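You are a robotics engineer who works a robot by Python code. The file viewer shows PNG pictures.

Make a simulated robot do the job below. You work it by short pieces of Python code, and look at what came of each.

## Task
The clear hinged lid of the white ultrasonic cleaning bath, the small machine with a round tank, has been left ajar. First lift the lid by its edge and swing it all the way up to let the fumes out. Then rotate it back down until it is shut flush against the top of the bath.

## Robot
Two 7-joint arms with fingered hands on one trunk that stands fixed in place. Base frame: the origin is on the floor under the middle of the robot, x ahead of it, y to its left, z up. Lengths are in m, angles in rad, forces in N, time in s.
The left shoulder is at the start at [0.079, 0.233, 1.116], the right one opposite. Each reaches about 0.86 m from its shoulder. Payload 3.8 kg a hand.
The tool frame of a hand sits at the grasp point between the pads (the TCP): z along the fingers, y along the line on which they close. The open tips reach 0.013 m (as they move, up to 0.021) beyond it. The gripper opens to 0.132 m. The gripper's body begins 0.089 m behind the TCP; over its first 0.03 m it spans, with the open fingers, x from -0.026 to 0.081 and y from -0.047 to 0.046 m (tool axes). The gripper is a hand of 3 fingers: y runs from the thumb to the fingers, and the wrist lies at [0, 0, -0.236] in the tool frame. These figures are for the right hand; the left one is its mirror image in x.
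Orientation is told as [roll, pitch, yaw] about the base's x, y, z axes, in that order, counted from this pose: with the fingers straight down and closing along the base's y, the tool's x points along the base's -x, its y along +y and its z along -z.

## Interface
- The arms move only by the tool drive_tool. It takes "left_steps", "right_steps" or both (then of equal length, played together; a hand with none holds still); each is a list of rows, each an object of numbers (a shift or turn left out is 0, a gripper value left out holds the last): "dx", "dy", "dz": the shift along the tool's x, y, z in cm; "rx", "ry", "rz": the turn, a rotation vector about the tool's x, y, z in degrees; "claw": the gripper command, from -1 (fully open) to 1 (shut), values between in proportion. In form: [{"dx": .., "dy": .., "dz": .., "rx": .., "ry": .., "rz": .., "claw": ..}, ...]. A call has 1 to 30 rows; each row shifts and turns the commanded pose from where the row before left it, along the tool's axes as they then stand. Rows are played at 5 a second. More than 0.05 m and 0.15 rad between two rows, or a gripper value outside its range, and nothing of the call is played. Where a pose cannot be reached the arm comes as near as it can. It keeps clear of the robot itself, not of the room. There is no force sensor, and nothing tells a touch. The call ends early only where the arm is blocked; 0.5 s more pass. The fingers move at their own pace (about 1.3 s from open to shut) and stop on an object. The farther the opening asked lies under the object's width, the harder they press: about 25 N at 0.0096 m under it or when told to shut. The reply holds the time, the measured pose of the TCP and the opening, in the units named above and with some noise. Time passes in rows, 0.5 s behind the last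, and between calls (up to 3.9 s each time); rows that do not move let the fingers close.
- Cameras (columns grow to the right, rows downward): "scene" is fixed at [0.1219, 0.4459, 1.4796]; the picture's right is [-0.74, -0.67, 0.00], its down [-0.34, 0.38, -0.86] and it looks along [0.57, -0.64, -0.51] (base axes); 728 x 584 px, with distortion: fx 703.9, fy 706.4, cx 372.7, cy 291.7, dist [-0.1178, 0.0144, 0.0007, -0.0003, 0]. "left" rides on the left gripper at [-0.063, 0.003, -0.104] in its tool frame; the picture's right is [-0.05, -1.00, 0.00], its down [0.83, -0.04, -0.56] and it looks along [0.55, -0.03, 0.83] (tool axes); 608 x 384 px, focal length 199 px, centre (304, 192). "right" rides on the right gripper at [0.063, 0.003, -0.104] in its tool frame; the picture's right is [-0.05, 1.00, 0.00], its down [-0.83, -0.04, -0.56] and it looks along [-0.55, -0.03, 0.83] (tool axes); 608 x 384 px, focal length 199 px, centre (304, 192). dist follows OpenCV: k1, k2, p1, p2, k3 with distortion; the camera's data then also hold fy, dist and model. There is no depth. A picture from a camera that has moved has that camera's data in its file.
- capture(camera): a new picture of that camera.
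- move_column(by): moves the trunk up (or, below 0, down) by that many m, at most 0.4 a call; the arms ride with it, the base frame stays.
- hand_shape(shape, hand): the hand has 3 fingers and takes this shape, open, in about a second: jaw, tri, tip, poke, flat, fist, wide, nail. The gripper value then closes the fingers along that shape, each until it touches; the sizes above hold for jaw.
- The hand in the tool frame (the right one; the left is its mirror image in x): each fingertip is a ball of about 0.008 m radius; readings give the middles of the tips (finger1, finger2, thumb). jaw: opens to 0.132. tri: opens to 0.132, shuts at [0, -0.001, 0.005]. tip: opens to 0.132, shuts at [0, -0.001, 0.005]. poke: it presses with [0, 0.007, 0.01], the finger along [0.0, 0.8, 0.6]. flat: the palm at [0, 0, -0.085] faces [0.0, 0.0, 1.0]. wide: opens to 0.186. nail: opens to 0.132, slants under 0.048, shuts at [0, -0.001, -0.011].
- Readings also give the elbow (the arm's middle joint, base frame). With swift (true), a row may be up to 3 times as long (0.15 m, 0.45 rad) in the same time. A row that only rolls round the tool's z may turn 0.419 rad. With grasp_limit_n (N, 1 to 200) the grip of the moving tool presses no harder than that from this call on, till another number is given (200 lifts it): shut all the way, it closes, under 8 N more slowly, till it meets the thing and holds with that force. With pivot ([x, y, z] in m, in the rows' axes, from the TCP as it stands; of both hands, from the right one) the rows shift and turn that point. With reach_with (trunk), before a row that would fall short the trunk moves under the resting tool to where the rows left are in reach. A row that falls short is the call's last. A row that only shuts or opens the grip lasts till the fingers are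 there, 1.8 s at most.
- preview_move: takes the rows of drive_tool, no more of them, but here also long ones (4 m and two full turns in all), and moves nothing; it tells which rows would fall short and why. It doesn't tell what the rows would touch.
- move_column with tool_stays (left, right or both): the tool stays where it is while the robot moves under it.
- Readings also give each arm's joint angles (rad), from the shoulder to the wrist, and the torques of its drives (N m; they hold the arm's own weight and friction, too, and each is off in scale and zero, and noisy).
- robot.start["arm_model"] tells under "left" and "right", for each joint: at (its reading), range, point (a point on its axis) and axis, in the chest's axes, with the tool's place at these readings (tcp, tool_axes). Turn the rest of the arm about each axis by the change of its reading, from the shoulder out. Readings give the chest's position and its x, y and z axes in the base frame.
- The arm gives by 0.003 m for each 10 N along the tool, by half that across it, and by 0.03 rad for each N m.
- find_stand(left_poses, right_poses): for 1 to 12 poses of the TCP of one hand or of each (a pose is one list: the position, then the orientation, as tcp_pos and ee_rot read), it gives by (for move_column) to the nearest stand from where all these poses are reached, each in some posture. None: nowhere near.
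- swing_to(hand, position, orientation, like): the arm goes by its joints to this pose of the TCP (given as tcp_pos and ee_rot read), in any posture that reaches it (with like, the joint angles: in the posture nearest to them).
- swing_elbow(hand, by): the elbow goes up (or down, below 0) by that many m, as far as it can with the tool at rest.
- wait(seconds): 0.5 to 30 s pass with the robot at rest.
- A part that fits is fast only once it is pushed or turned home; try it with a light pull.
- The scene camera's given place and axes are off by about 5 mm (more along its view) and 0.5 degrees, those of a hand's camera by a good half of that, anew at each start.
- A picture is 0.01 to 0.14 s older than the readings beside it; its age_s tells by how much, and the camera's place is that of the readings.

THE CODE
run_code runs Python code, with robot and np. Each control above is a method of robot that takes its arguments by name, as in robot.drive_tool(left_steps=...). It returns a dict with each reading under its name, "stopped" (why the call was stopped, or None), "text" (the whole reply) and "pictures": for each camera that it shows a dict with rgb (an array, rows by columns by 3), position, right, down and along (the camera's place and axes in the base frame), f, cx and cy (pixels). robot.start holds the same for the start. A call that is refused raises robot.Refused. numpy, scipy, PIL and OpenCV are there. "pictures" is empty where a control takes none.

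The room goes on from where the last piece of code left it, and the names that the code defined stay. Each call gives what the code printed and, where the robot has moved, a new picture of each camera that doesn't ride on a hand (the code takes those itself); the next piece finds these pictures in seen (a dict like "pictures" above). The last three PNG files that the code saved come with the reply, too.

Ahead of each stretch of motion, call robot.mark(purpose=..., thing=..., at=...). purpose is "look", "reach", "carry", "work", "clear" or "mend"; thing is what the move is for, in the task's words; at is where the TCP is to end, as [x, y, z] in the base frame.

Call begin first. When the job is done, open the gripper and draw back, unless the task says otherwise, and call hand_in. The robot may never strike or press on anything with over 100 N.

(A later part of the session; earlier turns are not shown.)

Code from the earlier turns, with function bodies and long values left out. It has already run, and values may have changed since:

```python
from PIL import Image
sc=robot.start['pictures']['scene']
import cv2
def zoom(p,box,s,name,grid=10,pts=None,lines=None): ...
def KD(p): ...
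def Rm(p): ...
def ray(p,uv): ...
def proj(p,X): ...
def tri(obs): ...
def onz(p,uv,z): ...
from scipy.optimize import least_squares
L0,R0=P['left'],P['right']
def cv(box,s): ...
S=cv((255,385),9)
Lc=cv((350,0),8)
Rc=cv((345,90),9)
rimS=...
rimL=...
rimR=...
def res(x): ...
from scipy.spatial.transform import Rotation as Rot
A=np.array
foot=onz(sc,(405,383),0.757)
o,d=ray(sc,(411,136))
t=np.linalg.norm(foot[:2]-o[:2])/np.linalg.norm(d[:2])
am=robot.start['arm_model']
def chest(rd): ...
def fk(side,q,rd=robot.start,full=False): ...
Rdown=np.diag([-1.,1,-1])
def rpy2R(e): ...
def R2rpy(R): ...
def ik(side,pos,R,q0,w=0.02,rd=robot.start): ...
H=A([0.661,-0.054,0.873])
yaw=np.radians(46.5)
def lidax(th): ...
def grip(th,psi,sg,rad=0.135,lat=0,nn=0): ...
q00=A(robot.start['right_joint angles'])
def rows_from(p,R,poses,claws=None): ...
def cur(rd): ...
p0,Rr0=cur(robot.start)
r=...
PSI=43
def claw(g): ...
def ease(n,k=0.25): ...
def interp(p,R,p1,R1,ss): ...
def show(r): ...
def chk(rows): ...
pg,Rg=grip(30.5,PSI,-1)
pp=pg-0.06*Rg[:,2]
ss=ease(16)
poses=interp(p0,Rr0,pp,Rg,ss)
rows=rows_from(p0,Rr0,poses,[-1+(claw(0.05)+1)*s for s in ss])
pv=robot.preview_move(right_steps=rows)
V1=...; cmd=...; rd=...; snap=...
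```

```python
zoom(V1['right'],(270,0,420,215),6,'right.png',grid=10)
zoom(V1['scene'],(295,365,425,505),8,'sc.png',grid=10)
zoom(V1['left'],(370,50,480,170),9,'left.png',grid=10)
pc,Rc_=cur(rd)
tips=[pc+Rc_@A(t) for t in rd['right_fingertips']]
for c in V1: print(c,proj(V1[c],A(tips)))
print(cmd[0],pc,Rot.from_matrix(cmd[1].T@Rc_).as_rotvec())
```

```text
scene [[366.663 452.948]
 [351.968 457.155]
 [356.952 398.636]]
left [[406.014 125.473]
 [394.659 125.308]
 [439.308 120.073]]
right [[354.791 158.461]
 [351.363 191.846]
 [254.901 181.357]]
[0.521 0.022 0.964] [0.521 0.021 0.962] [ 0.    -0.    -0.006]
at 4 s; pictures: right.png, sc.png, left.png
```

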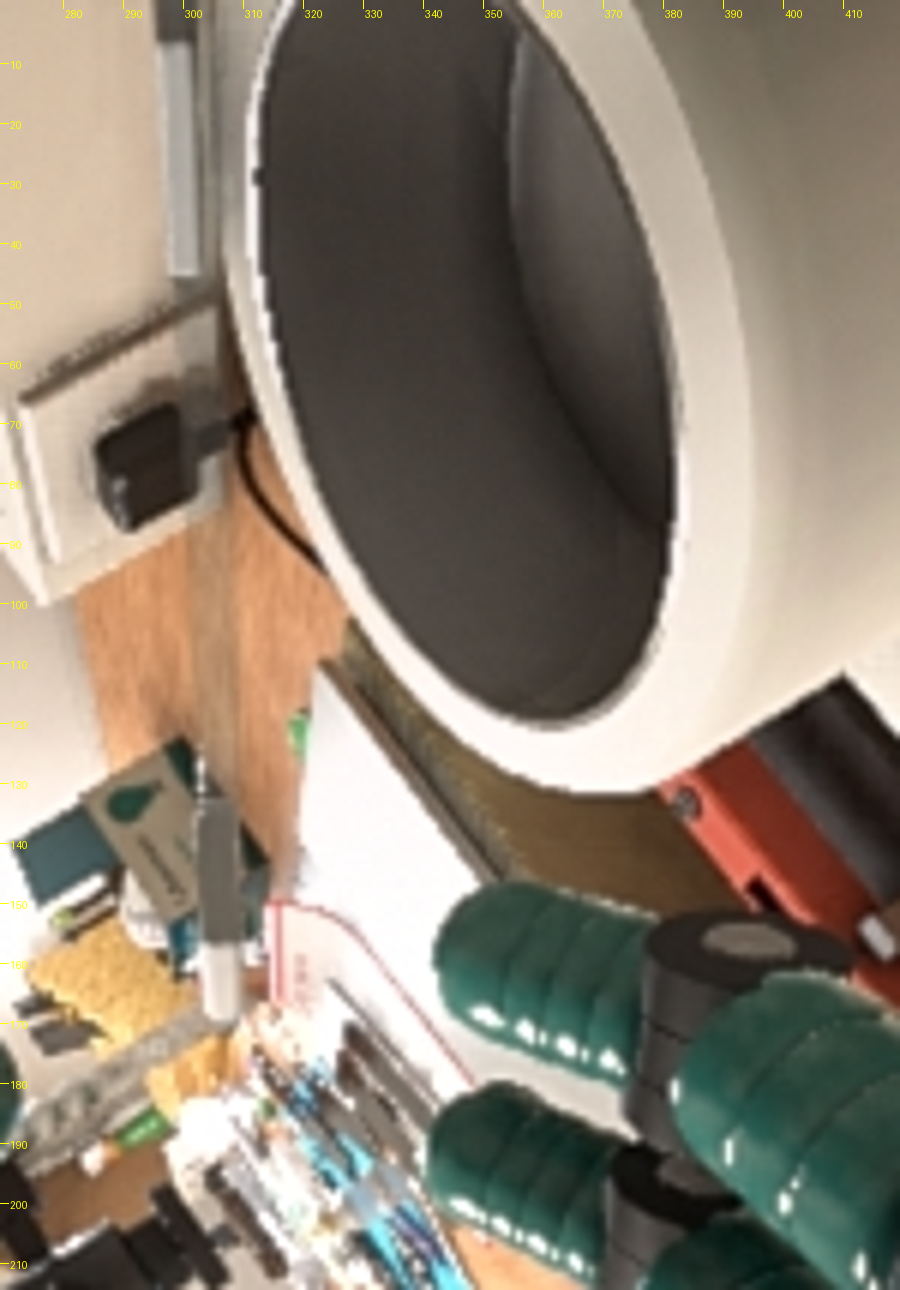

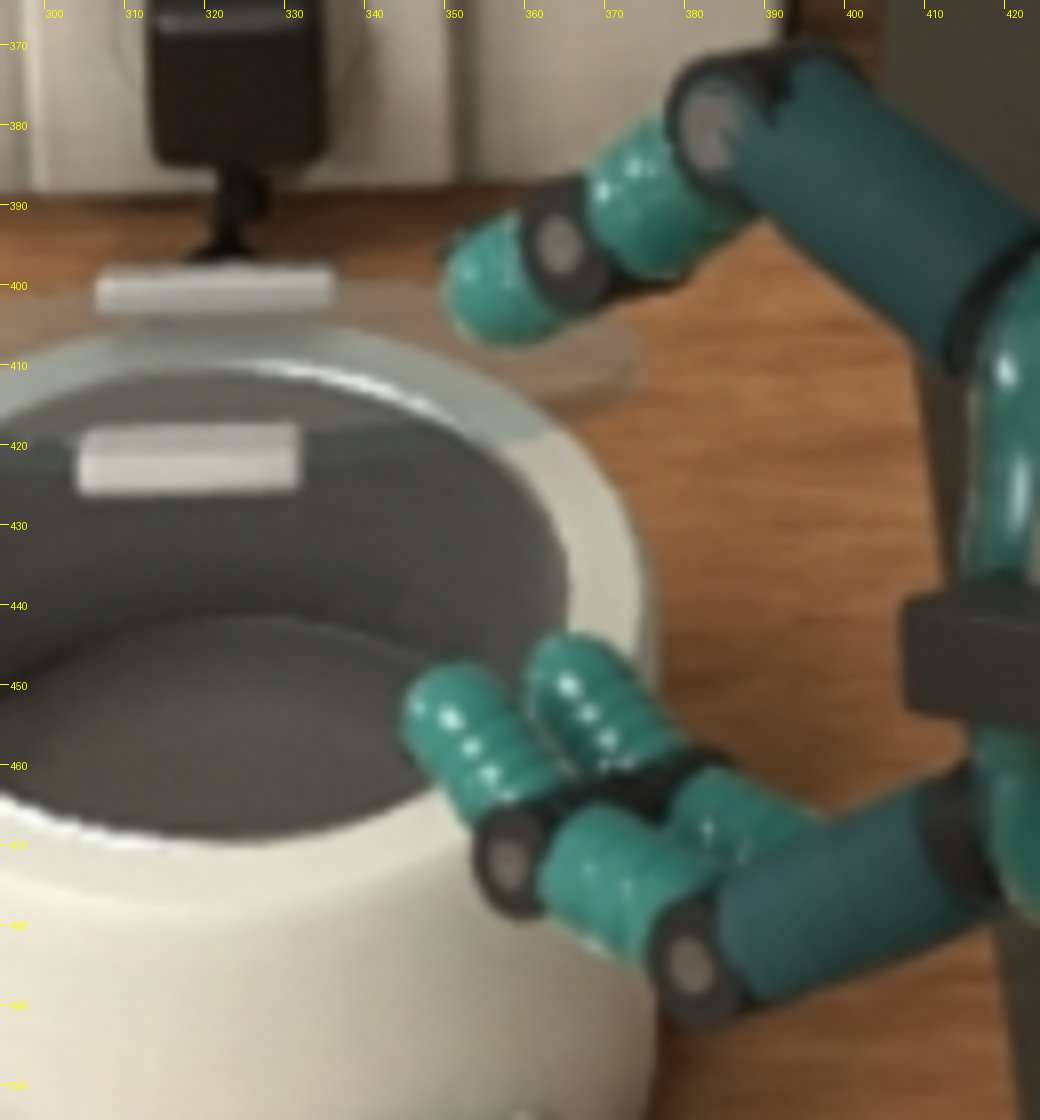

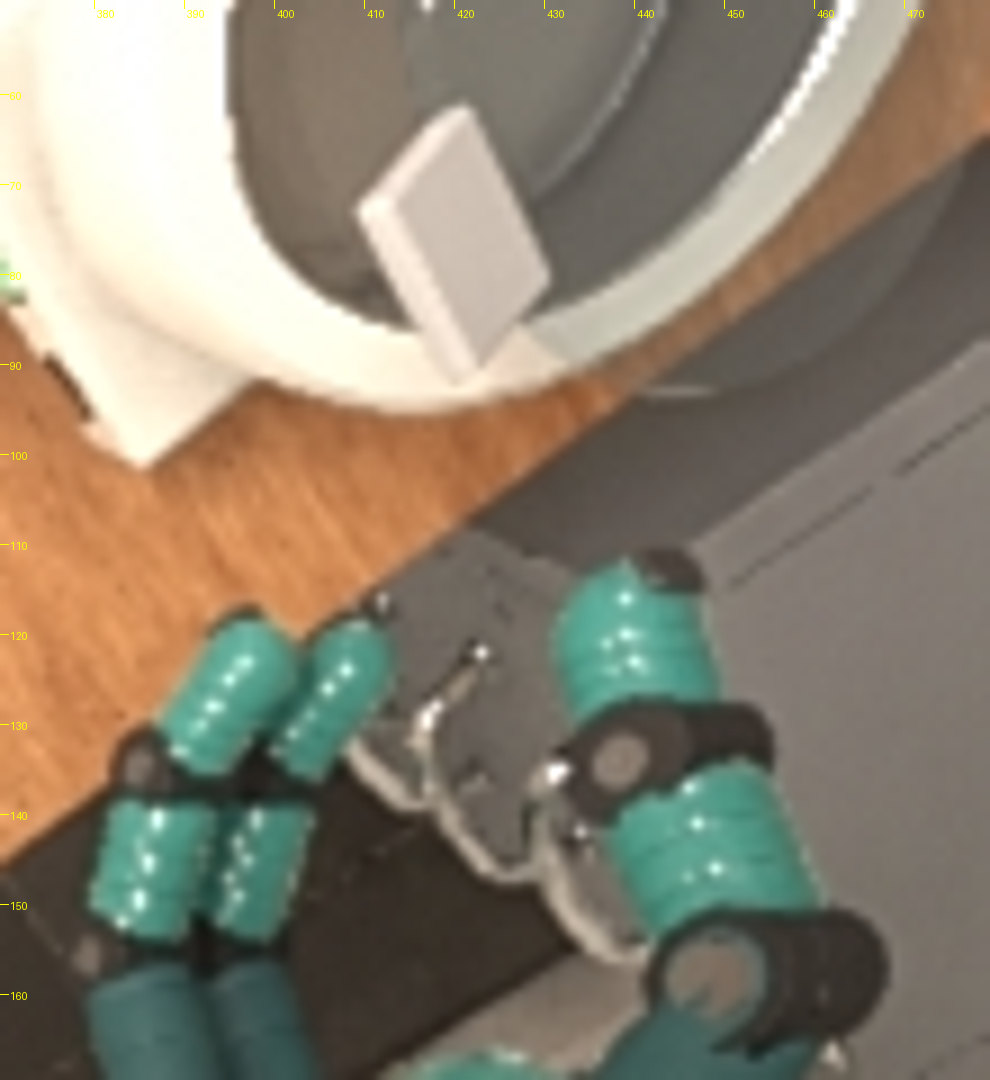

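```python
Rn=cv((270,0),6);Sn=cv((295,365),8);Ln=cv((370,50),9)
def adj(p,e):
    q=dict(p);R=Rm(p)
    q['position']=A(p['position'])+R.T@e[:3]
    Rn_=Rot.from_rotvec(e[3:]).as_matrix()@R
    q['right'],q['down'],q['along']=Rn_
    q['cx']=p['cx']-0.5 if 'dist' not in p else p['cx'];q['cy']=p['cy']-0.5 if 'dist' not in p else p['cy']
    return q
names=['cx','cy','zr','yaw','ri','ro','hb','hz','th','Rl','tl','t0','t1','tw','tz0','tz1']
x0=A([0.6145,-0.007,0.867,np.radians(46.5),0.055,0.068,0.068,0.005,np.radians(30),0.068,0.005,0.06,0.08,0.0155,0.0,0.006])
def model(x,th=None):
    m=dict(zip(names,x));a=A([np.cos(m['yaw']),np.sin(m['yaw']),0]);f=A([-a[1],a[0],0]);u=A([0,0,1.])
    C=A([m['cx'],m['cy'],m['zr']]);Hh=C-m['hb']*f+m['hz']*u
    t=m['th'] if th is None else th
    r=f*np.cos(t)+u*np.sin(t);n=u*np.cos(t)-f*np.sin(t)
    m.update(a=a,f=f,u=u,C=C,H=Hh,r=r,n=n)
    m['lid']=lambda pr,pa,pn:Hh+np.multiply.outer(pr+m['hb'],r)+np.multiply.outer(pa,a)+np.multiply.outer(pn-m['hz'],n)
    return m
ang=np.linspace(0,2*np.pi,241)
def circ(m,rad,dz=0): return m['C']+np.outer(np.cos(ang)*rad,m['f'])+np.outer(np.sin(ang)*rad,m['a'])+dz*m['u']
def lcirc(m,pn): return m['lid'](np.cos(ang)*m['Rl'],np.sin(ang)*m['Rl'],ang*0+pn)
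def cdist(p,X,pts):
    uv=proj(p,X);out=[]
    s=uv[1:]-uv[:-1];L=(s**2).sum(1)+1e-12
    for q in pts:
        t=np.clip(((q-uv[:-1])*s).sum(1)/L,0,1);d=q-(uv[:-1]+t[:,None]*s);i=np.argmin((d**2).sum(1))
        out.append(np.sign(s[i,0]*d[i,1]-s[i,1]*d[i,0])*np.linalg.norm(d[i]))
    return A(out)
rimR1=[Rn(*q) for q in [(293,5),(264,120),(262,250),(285,410),(335,545),(410,660),(480,712),(545,727),(610,706),(660,640),(680,500),(675,380),(645,230),(590,100),(530,10)]]
outR1=[Rn(*q) for q in [(228,280),(262,440),(330,585),(420,710),(510,775),(600,794)]]
outL=[Lc(*q) for q in [(1025,220),(1000,380),(920,535),(800,665),(680,735),(530,768)]]
outR0=[Rc(*q) for q in [(234,690),(400,905),(500,912),(880,460)]]
outS=[S(*q) for q in [(105,520),(160,390),(230,318),(350,238),(480,197),(750,195),(880,238),(990,300),(1060,390)]]
lidtopS=[S(*q) for q in [(100,245),(160,198),(300,163),(420,148),(800,136),(950,150),(1050,180),(1083,208)]]
lidbotS=[S(*q) for q in [(103,280),(150,315),(230,335),(330,345),(420,348),(760,338),(900,325),(1000,302),(1060,275)]]
lidtopL=[Lc(*q) for q in [(1073,250),(1062,400),(1020,550),(950,670),(870,728),(770,752)]]
lidbotL=[Lc(*q) for q in [(530,150),(513,280),(515,420)]]
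def resid(X,verbose=False):
    m=model(X[:16]);es,el,er=X[16:22],X[22:28],X[28:34]
    s=adj(sc,es);l0=adj(L0,el);l1=adj(V1['left'],el);r0=adj(R0,er);r1=adj(V1['right'],er)
    o={}
    ci=circ(m,m['ri']);co=circ(m,m['ro'],-0.001)
    o['rimS']=cdist(s,ci,rimS);o['rimL']=cdist(l0,ci,rimL);o['rimR']=cdist(r0,ci,rimR);o['rimR1']=cdist(r1,ci,rimR1)
    o['outS']=cdist(s,co,outS)/2;o['outL']=cdist(l0,co,outL)/2;o['outR0']=cdist(r0,co,outR0)/2;o['outR1']=cdist(r1,co,outR1)/2
    lt=lcirc(m,m['tl']);lb=lcirc(m,0)
    o['ltS']=cdist(s,lt,lidtopS);o['lbS']=cdist(s,lb,lidbotS);o['ltL']=cdist(l0,lt,lidtopL);o['lbL']=cdist(l0,lb,lidbotL)
    T=lambda i,j,k:m['lid'](m['t1'] if i else m['t0'],j*m['tw'],m['tz1'] if k else m['tz0'])
    def pt(p,Xs,us): return (proj(p,A(Xs))-A(us)).ravel()
    o['tabS']=pt(s,[T(1,1,1),T(1,-1,1),T(0,1,1),T(0,-1,1),T(1,1,0),T(1,-1,0)],[S(447,338),S(697,331),S(457,300),S(700,294),S(448,379),S(697,372)])
    o['tabL']=pt(l1,[T(1,1,1),T(1,-1,1),T(0,1,1),T(0,-1,1),T(1,1,0)],[Ln(385,200),Ln(478,372),Ln(467,103),Ln(553,278),Ln(355,212)])
    o['tabR']=pt(r1,[T(0,-1,1),T(0,-1,0),T(1,-1,1),T(1,-1,0),T(1,1,1),T(1,1,0)],[Rn(199,797),Rn(238,797),Rn(203,942),Rn(243,940),Rn(206,1020),Rn(238,1018)])
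    o['lidR']=np.r_[cdist(r1,lt,[Rn(190,600),Rn(180,350)]),cdist(r1,lb,[Rn(235,600),Rn(217,100)])]
    o['tipS']=pt(s,tips,[Sn(577,685),Sn(455,715),Sn(518,282)])/2
    o['tipL']=pt(l1,tips,[Ln(345,665),Ln(245,672),Ln(620,632)])/2
    o['tipR']=pt(r1,tips[:2],[Rn(510,958),Rn(492,1145)])/2
    o['prior']=np.r_[es[:3]/0.005,es[3:]/0.007,el[:3]/0.003,el[3:]/0.006,er[:3]/0.003,er[3:]/0.006]*0.6
    if verbose:
        for k,v in o.items(): print(k,np.round(v,1))
    return np.concatenate(list(o.values()))
fit=least_squares(resid,np.r_[x0,np.zeros(18)],x_scale=np.r_[np.ones(34)*0.002],loss='soft_l1')
resid(fit.x,True)
J=fit.jac;cov=np.linalg.inv(J.T@J)*0.36
for n_,v,s_ in zip(names,fit.x,np.sqrt(np.diag(cov))): print(n_,round(v,4),round(s_,4))
M=model(fit.x[:16]);print(M['H'],np.degrees(M['th']),np.degrees(M['yaw']));ES,EL,ER=fit.x[16:22],fit.x[22:28],fit.x[28:34]
print(ES,EL,ER)
```

```text
rimS [-0.5 -0.6 -0.8 -1.  -0.2  0.2  0.5 -0.3 -0.7 -0.8 -0.7 -0.5  0.1  0.8  1.4  0.8]
rimL [ 0.6  0.5 -0.3 -0.3 -0.8  0.4  0.5  0.3  0.1 -0.1  0.3 -0.3 -0.5  0.4]
rimR [ 0.3 -0.   0.2 -0.2 -0.1  0.3  0.5  0.4  0.7  0.6  0.6]
rimR1 [ 0.5  1.3  1.  -0.5 -1.2 -1.5 -0.6  0.5  0.5 -0.1  1.   0.6 -0.4 -0.9 -1.3]
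outS [-0.5  0.1  0.3  0.1  0.2  0.4  0.5  0.2  0.3]
outL [ 0.5 -0.4 -0.6 -0.6 -0.3 -0.3]
outR0 [ 0.6  0.  -0.1  0. ]
outR1 [-0.2 -0.9 -0.6 -0.4  0.1  0.3]
ltS [-0.2  0.4  0.1  0.1 -0.3 -0.4  0.2  0.2]
lbS [ 0.1 -0.3 -0.3 -0.   0.3  0.3 -0.3 -0.3  0. ]
ltL [ 0.3  0.  -0.3 -0.6  0.3  0.1]
lbL [-0.3  0.2  0.2]
tabS [ 0.2 -0.3  0.1 -0.1  0.1  0.4  0.   0.5  0.2 -0.2  0.2 -0. ]
tabL [-0.1 -0.  -0.4  0.7  0.2 -0.3  0.1  0.5 -0.2 -0. ]
tabR [-0.3  0.1 -0.3 -0.2 -0.1  0.2  0.   0.2  0.  -0.6  0.3 -0.5]
lidR [ 0.  -0.  -0.2  0.4]
tipS [ 0.   0.2  0.3  0.4 -1.  -1.8]
tipL [ 0.3  0.1  0.2 -0.4  2.2 -0.9]
tipR [ 0.7 -1.3  0.3  0.3]
prior [-0.1  0.   0.3  0.3  0.   0.5 -0.3  0.2  0.6  0.2  0.3  0.3  0.  -0.1  0.7  0.7 -0.   0.4]
cx 0.6143 0.0008
cy -0.0058 0.0006
zr 0.8648 0.0007
yaw 0.7801 0.0053
ri 0.0548 0.0003
ro 0.0686 0.0006
hb 0.0732 0.0015
hz 0.007 0.0017
th 0.5259 0.0053
Rl 0.0676 0.0005
tl 0.0049 0.0003
t0 0.0604 0.0011
t1 0.0811 0.0011
tw 0.0155 0.0002
tz0 -0.0002 0.0004
tz1 0.0051 0.0004
[ 0.666 -0.058  0.872] 30.13087013013997 44.69494157357636
[-0.001  0.     0.003  0.004  0.     0.006] [-0.002  0.001  0.003  0.002  0.003  0.003] [ 0.    -0.001  0.004  0.007 -0.     0.004]
at 4 s; pictures: none, as the robot has not moved
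```

```python
XM=fit.x[:16].copy()
def gp(th,pr=0.0665,pa=-0.002,pn=0.0025,psi=PSI):
    m=model(XM,np.radians(th));ps=np.radians(psi)
    z=-np.cos(ps)*m['r']+np.sin(ps)*m['a'];y=-m['n'];x=np.cross(y,z)
    return m['lid'](pr,pa,pn)-0.005*z,np.c_[x,y,z]
TH0=30.1
g0=gp(TH0)
ss=ease(6)
poses=interp(*cmd,*g0,ss)+[g0]
rows=rows_from(*cmd,poses,[claw(0.05+(0.028-0.05)*s) for s in ss]+[1.0])
rows[-1]=dict(claw=1.0)
print(g0[0],chk(rows[:-1]))
arc=[gp(t) for t in (45,60,75,90,105,115,90,60,30,10)]
print(robot.preview_move(right_steps=rows+rows_from(*g0,arc))['text'])
robot.mark(purpose='reach',thing='edge of the clear lid',at=[float(v) for v in g0[0]])
rd=robot.drive_tool(right_steps=rows,grasp_limit_n=8);show(rd);cmd=g0
V2=snap()
zoom(V2['right'],(0,0,608,384),2,'right.png',grid=50)
zoom(V2['left'],(340,0,520,150),6,'left.png',grid=20)
zoom(V2['scene'],(250,350,430,510),6,'sc.png',grid=20)
```

```text
[0.573 0.028 0.94 ] (np.float64(1.168451627139642), np.float64(0.006540893579269803))
every row is in reach
right fingertips at the last pose, as now bent (base frame): [[0.562, 0.031, 0.859], [0.563, 0.055, 0.861], [0.569, 0.035, 0.923]]
stopped None
time 7.0
right_tcp_pos [0.5722, 0.0252, 0.9372]
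right_ee_rot [-1.169, -0.35, 1.456]
right_finger_gap 0.0048
right_fingertips [[0.0119, 0.0092, 0.0052], [-0.0112, 0.0085, 0.0046], [0.0, -0.0109, 0.0037]]
right_joint angles [2.241, 0.545, -1.888, 2.012, -2.634, 1.56, 2.594]
right_joint torques [14.82, 3.91, 4.03, -0.63, -0.7, 0.57, 0.01]
right_elbow [0.3945, -0.2249, 1.1901]
chest position [0.0341, 0.0004, 1.1006]
at 7 s; pictures: scene, right.png, left.png, sc.png
```

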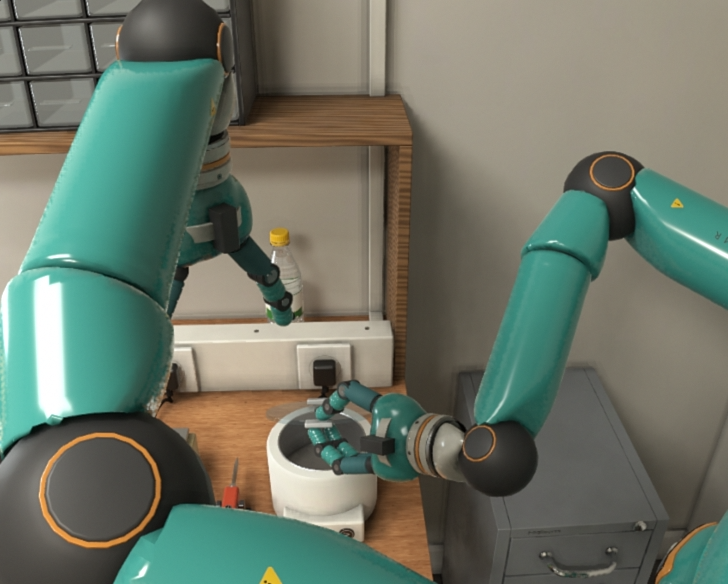

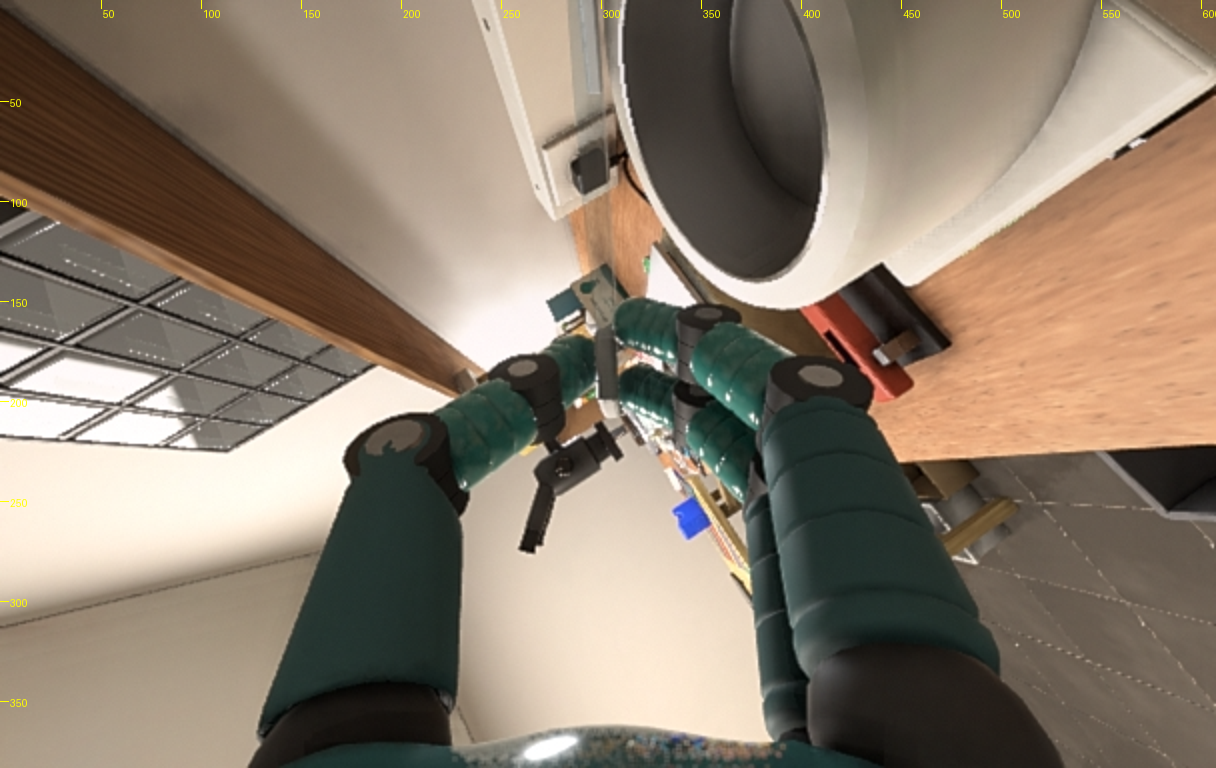

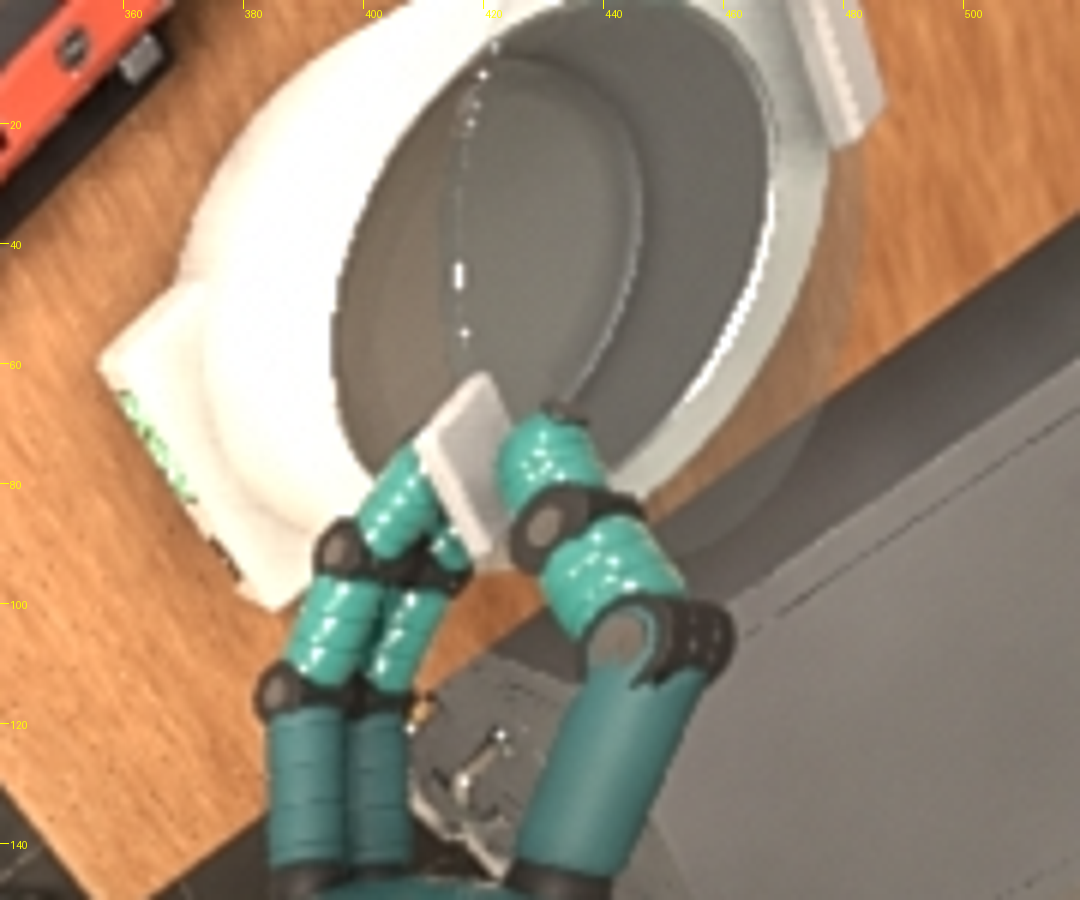

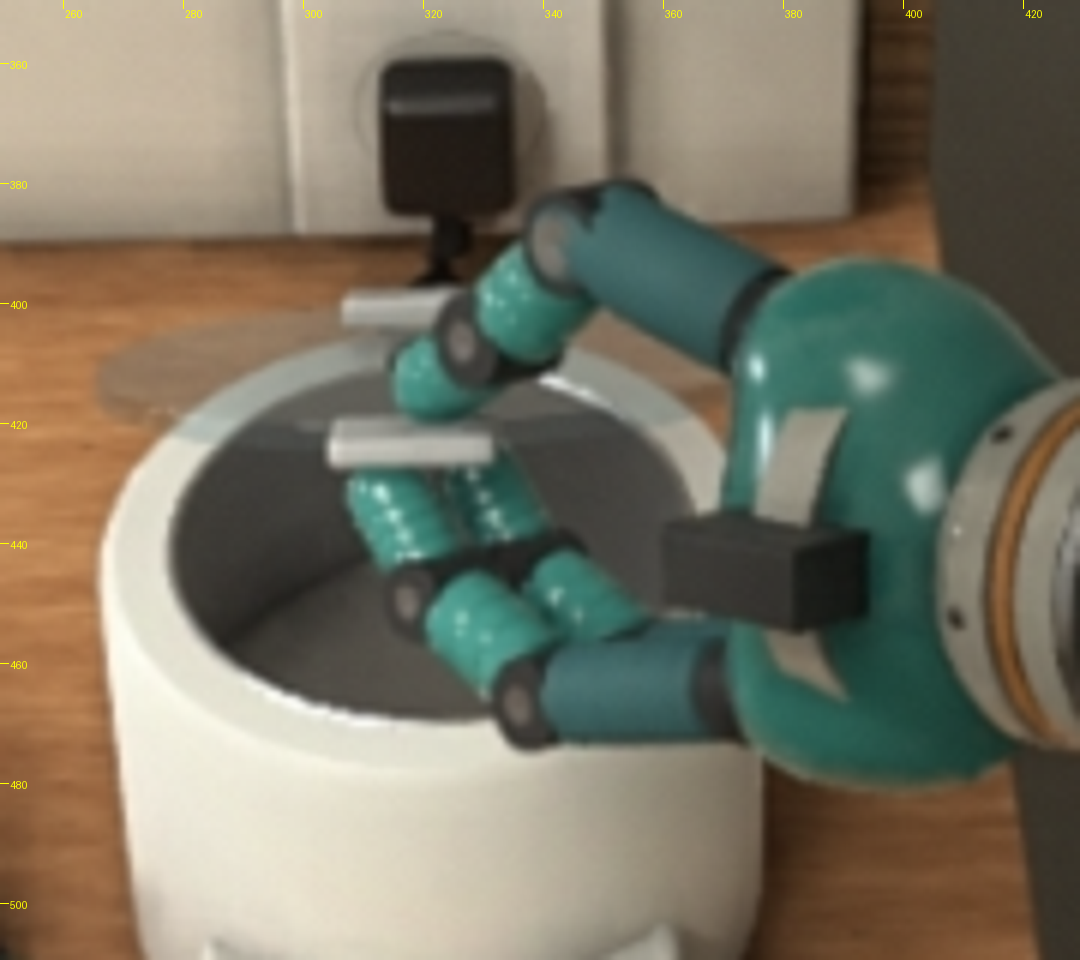

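```python
def about(pose,deg):
    Q=Rot.from_rotvec(M['a']*np.radians(deg)).as_matrix()
    return M['H']+Q@(pose[0]-M['H']),Q@pose[1]
G=cur(rd); THG=29.5   # grip pose and the lid's angle at it
def handang(rd):
    v0=G[0]-M['H'];v=A(rd['right_tcp_pos'])-M['H']
    an=lambda v:np.degrees(np.arctan2(v[2],v@M['f']));ra=lambda v:np.hypot(v[2],v@M['f'])
    return THG+an(v)-an(v0),ra(v)-ra(v0),(v-v0)@M['a']
def overlay(V,th,tag=''):
    m=model(XM,np.radians(th))
    tab=m['lid'](A([m['t0'],m['t1'],m['t1'],m['t0'],m['t0']]),A([1,1,-1,-1,1])*m['tw'],np.zeros(5))
    for c,e,box,s,nm in [('scene',ES,(240,270,420,540),4.5,'sc.png'),('left',EL,(340,0,600,150),5,'left.png'),('right',ER,(200,0,608,260),3,'right.png')]:
        p=adj(V[c],e)
        pts=np.vstack([proj(p,circ(m,m['ri'])[::6]),proj(p,lcirc(m,0)[::6]),proj(p,tab)])
        zoom(V[c],box,s,nm,grid=20,pts=pts)
def swing(th_from,th_to,n,ease_=True):
    global rd
    st=cur(rd)
    ss=ease(n) if ease_ else np.arange(1,n+1)/n
    ideal0=about(G,th_from-THG)
    poses=[]
    for s in ss:
        p,R=about(G,th_from+(th_to-th_from)*s-THG)
        poses.append((p,R))
    rows=rows_from(*ideal0,poses)
    pv=robot.preview_move(right_steps=rows)
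    print(chk(rows),pv['text'].split('\n')[0])
    assert 'every row' in pv['text']
    rd=robot.drive_tool(right_steps=rows);show(rd);print('hand angle, radial, lateral',handang(rd))
robot.mark(purpose='work',thing='swing the clear lid all the way up',at=[float(v) for v in about(G,100-THG)[0]])
swing(THG,82,14)
V3=snap();overlay(V3,handang(rd)[0])
```

```text
(np.float64(1.1467181470787027), np.float64(0.08139701778019261)) every row is in reach
stopped None
time 10.1
right_tcp_pos [0.6447, -0.0436, 1.0131]
right_ee_rot [-0.179, -0.737, 0.905]
right_finger_gap 0.004
right_fingertips [[0.0119, 0.0092, 0.0052], [-0.0118, 0.0077, 0.0049], [0.0001, -0.0106, 0.0027]]
right_joint angles [2.145, 1.07, -1.555, 1.714, -1.698, 0.789, 2.0]
right_joint torques [18.03, 2.86, 6.81, -1.63, -0.56, -1.5, 0.06]
right_elbow [0.3467, -0.3858, 1.2122]
chest position [0.0326, 0.0006, 1.1054]
hand angle, radial, lateral (np.float64(81.84311822189068), np.float64(0.002569144036286941), np.float64(0.003148226003456114))
at 10 s; pictures: scene, sc.png, left.png, right.png
```

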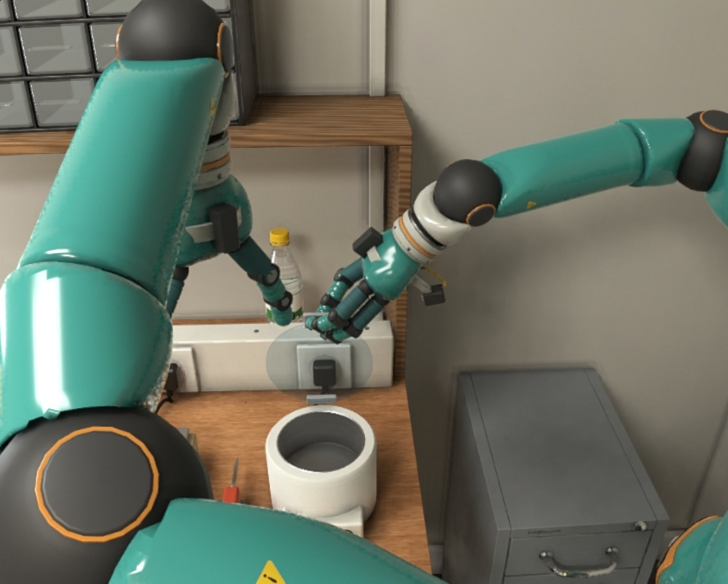

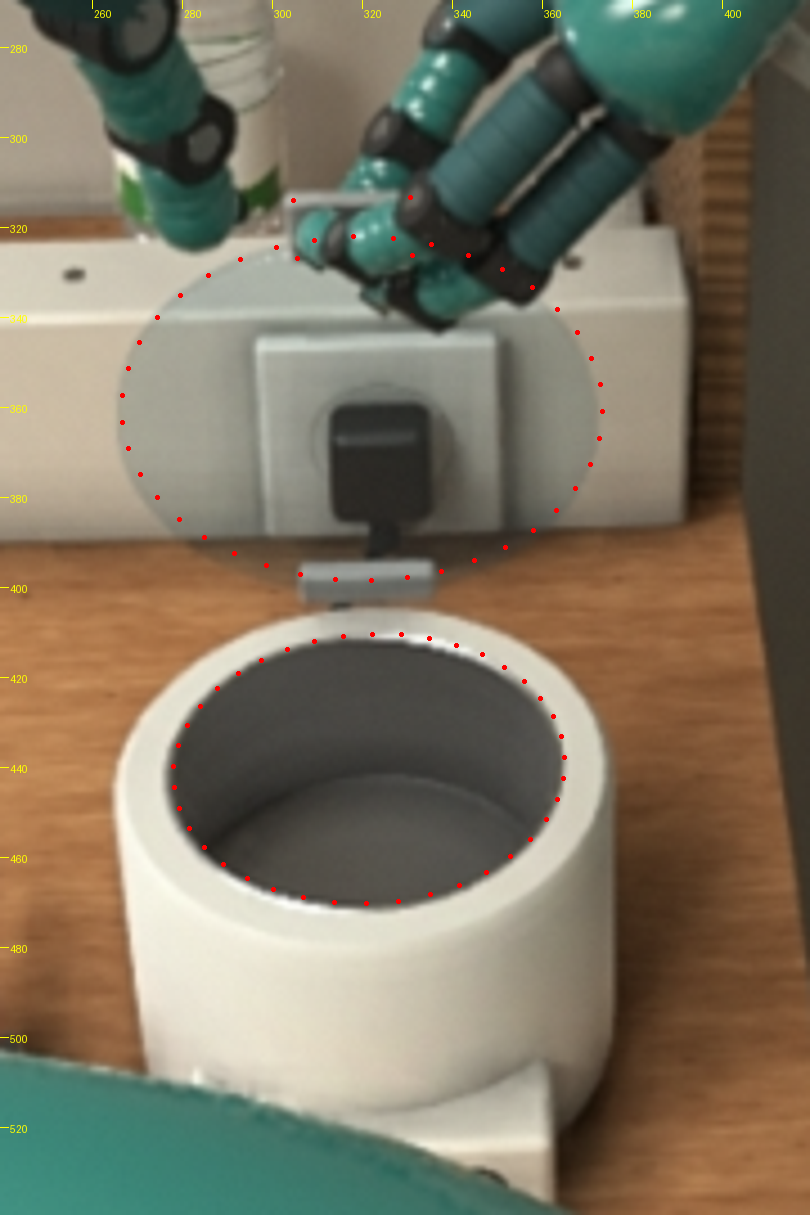

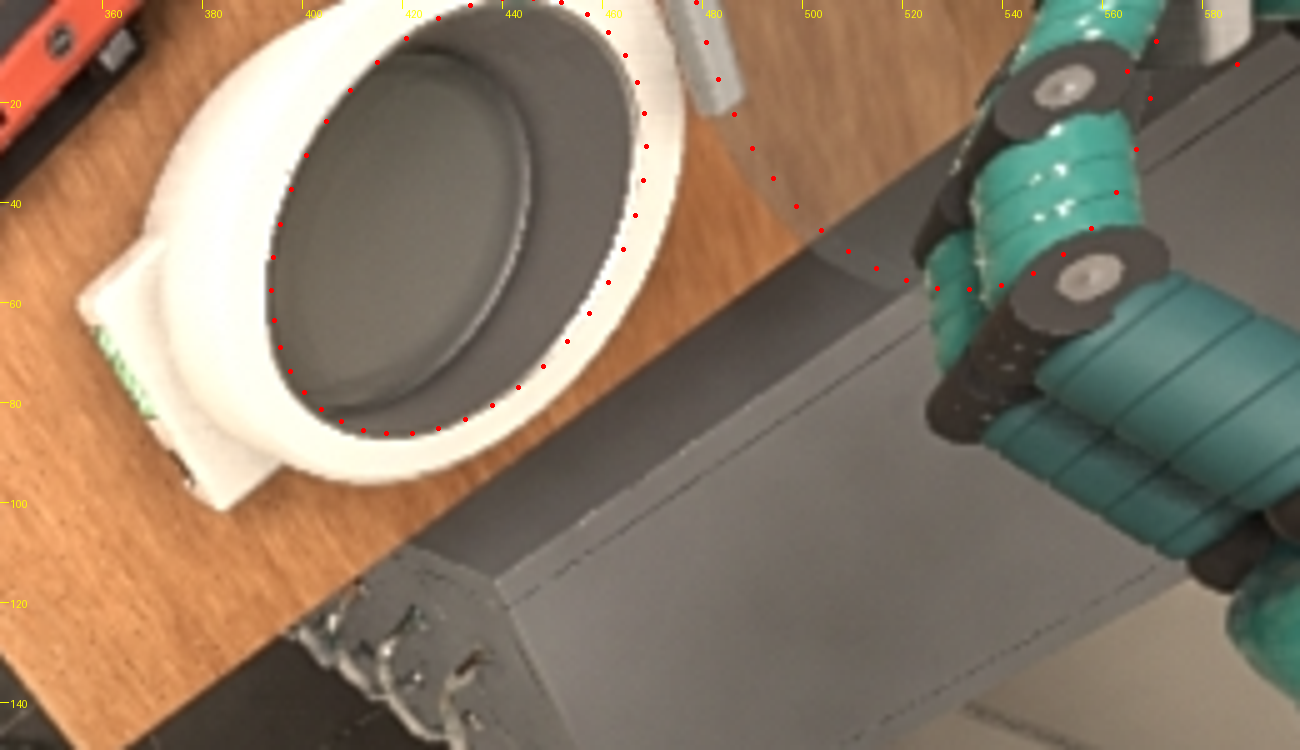

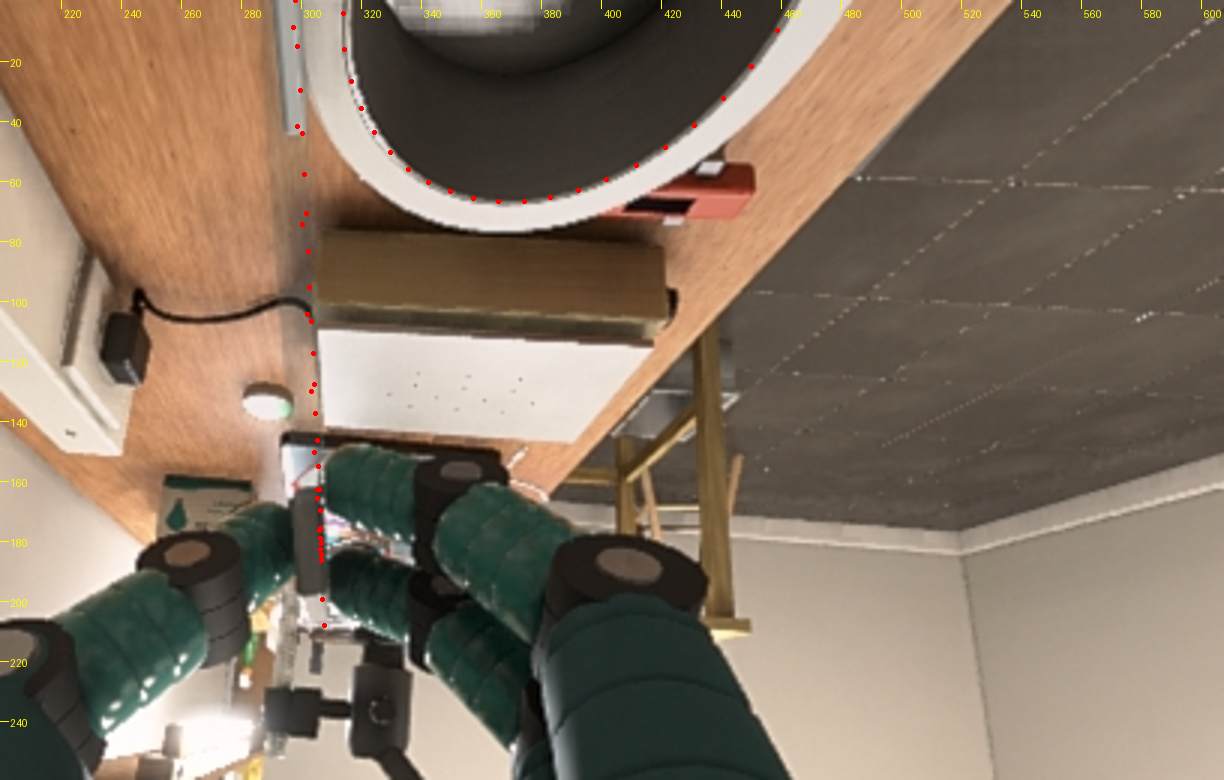

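```python
def gray(p): return cv2.GaussianBlur(cv2.cvtColor(p['rgb'],cv2.COLOR_RGB2GRAY).astype(np.float32),(0,0),0.8)
def shift(pa,pb,box,rng=12):
    a=gray(pa);b=gray(pb);x0_,y0_,x1_,y1_=box
    t=a[y0_:y1_,x0_:x1_];s=b[y0_-rng:y1_+rng,x0_-rng:x1_+rng]
    c=cv2.matchTemplate(s,t,cv2.TM_CCOEFF_NORMED);j,i=np.unravel_index(c.argmax(),c.shape)
    if 0<i<2*rng and 0<j<2*rng:
        dx=(c[j,i-1]-c[j,i+1])/(2*(c[j,i-1]-2*c[j,i]+c[j,i+1]));dy=(c[j-1,i]-c[j+1,i])/(2*(c[j-1,i]-2*c[j,i]+c[j+1,i]))
    else: dx=dy=0
    return np.round([i-rng+dx,j-rng+dy,c.max()],2)
def bath(V):
    for nm,box in [('rim left',(262,428,300,475)),('rim right',(345,428,385,475)),('rim front',(290,455,350,485)),('panel',(340,500,372,530)),('ref',(380,125,420,160))]:
        print(nm,shift(sc,V['scene'],box))
bath(V3)
zoom(sc,(255,385,390,545),6,'a.png');zoom(V3['scene'],(255,385,390,545),6,'b.png')
im=Image.new('RGB',(1620,960));im.paste(Image.open('a.png'),(0,0));im.paste(Image.open('b.png'),(810,0));im.save('c.png')
import os;os.remove('a.png');os.remove('b.png')
print(about(g0,82-THG)[0],about(G,82-THG)[0],cur(rd)[0], Rot.from_matrix(about(g0,82-THG)[1].T@cur(rd)[1]).as_rotvec())
```

```text
rim left [-1.04  1.57  1.  ]
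rim right [-0.87  1.26  0.99]
rim front [-1.02  1.68  1.  ]
panel [-1.    1.37  0.99]
ref [-0.01  0.02  1.  ]
[ 0.646 -0.045  1.013] [ 0.643 -0.046  1.011] [ 0.645 -0.044  1.013] [-0.     0.005 -0.005]
at 10 s; pictures: c.png
```

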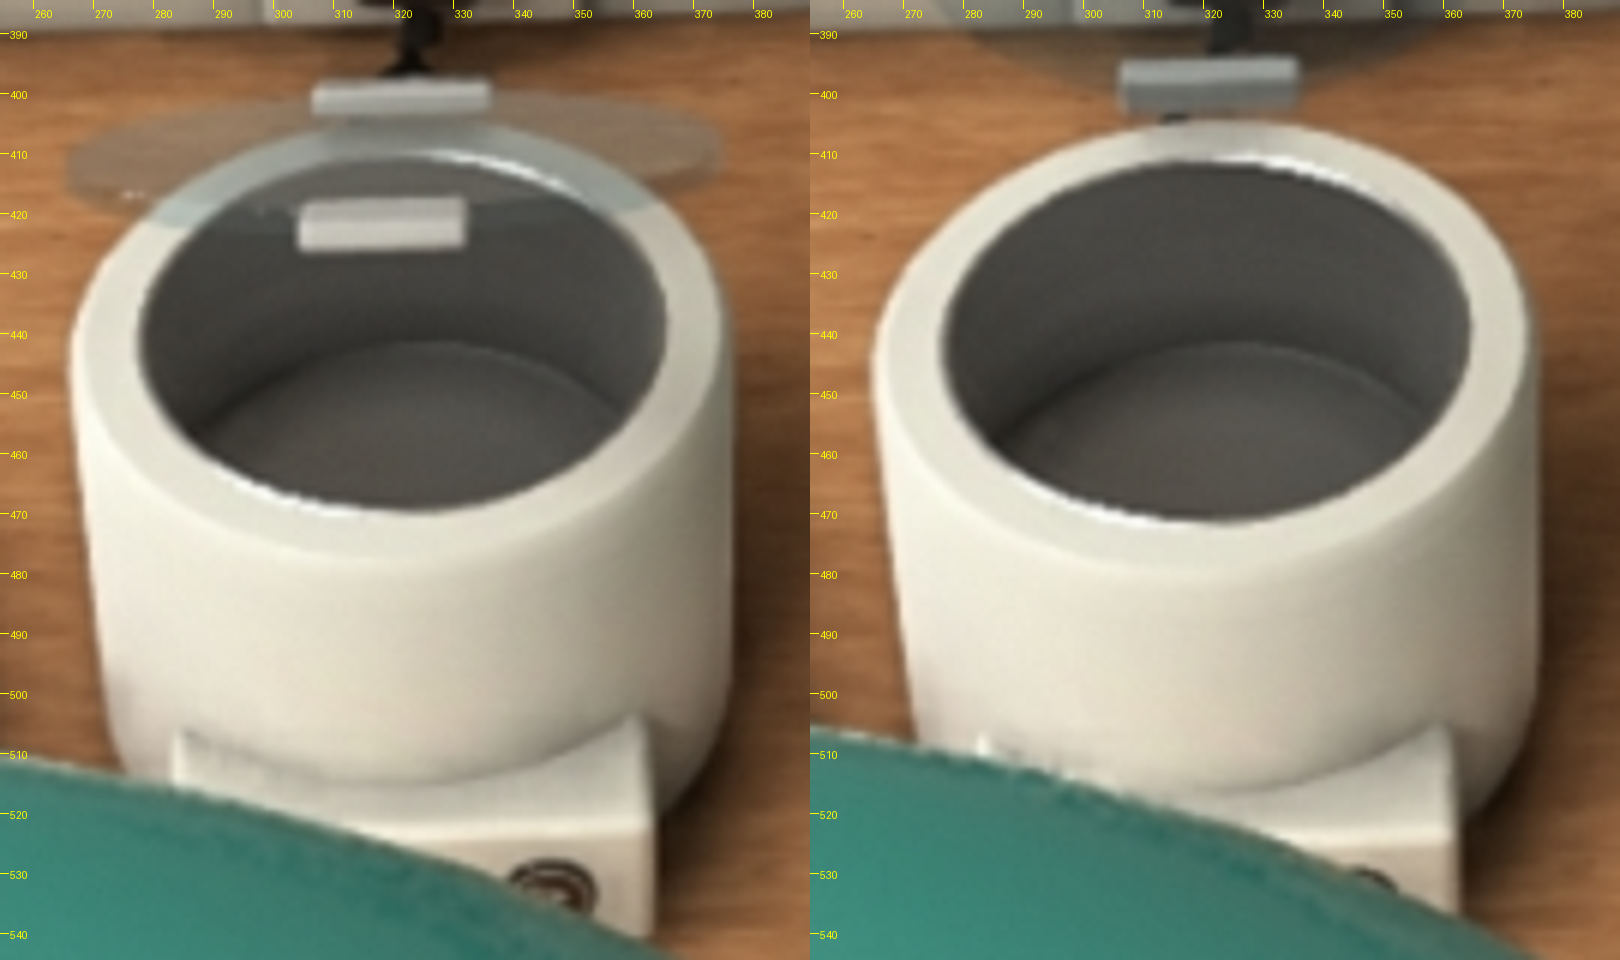

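```python
cmd=(about(G,82-THG)[0]+(g0[0]-G[0]),about(g0,82-THG)[1])
def arcpose(th,dr=0.,da=0.001):
    p,_=about(G,th-THG);R=about(g0,th-THG)[1];m=model(XM,np.radians(th))
    return p+dr*m['r']+da*M['a'],R
def swing2(t0,t1,n,dr=0.,da=0.001,ss=None):
    global rd,cmd
    ss=ease(n) if ss is None else ss
    off=cmd[0]-arcpose(t0,dr,da)[0]
    poses=[]
    for s in ss:
        p,R=arcpose(t0+(t1-t0)*s,dr,da);poses.append((p+off*(1-s),R))
    rows=rows_from(*cmd,poses)
    pv=robot.preview_move(right_steps=rows)
    print(chk(rows),pv['text'].split('\n')[0])
    assert 'every row' in pv['text']
    rd=robot.drive_tool(right_steps=rows);cmd=poses[-1];show(rd);print('hand angle, radial, lateral',handang(rd),'cmd',cmd[0])
swing2(82,96,5)
V4=snap();bath(V4);overlay(V4,handang(rd)[0])
```

```text
(np.float64(0.8923374402460353), np.float64(0.06048170675227887)) every row is in reach
stopped None
time 11.6
right_tcp_pos [0.6674, -0.0702, 1.0117]
right_ee_rot [0.157, -0.744, 0.678]
right_finger_gap 0.0041
right_fingertips [[0.0119, 0.0092, 0.0052], [-0.0118, 0.0077, 0.0049], [0.0001, -0.0106, 0.0027]]
right_joint angles [2.014, 1.091, -1.426, 1.497, -1.295, 0.796, 1.648]
right_joint torques [18.57, 3.88, 6.93, -1.49, 0.1, -1.59, 0.02]
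right_elbow [0.3469, -0.3994, 1.1821]
chest position [0.0325, 0.0007, 1.1054]
hand angle, radial, lateral (np.float64(95.91439380127548), np.float64(-0.000657916236001671), np.float64(0.0005761538972070197)) cmd [ 0.668 -0.07   1.012]
rim left [-0.12  0.75  1.  ]
rim right [-0.04  0.45  0.99]
rim front [0.11 0.63 1.  ]
panel [-0.97  1.12  1.  ]
ref [-0.02  0.03  1.  ]
at 12 s; pictures: scene, sc.png, left.png, right.png
```

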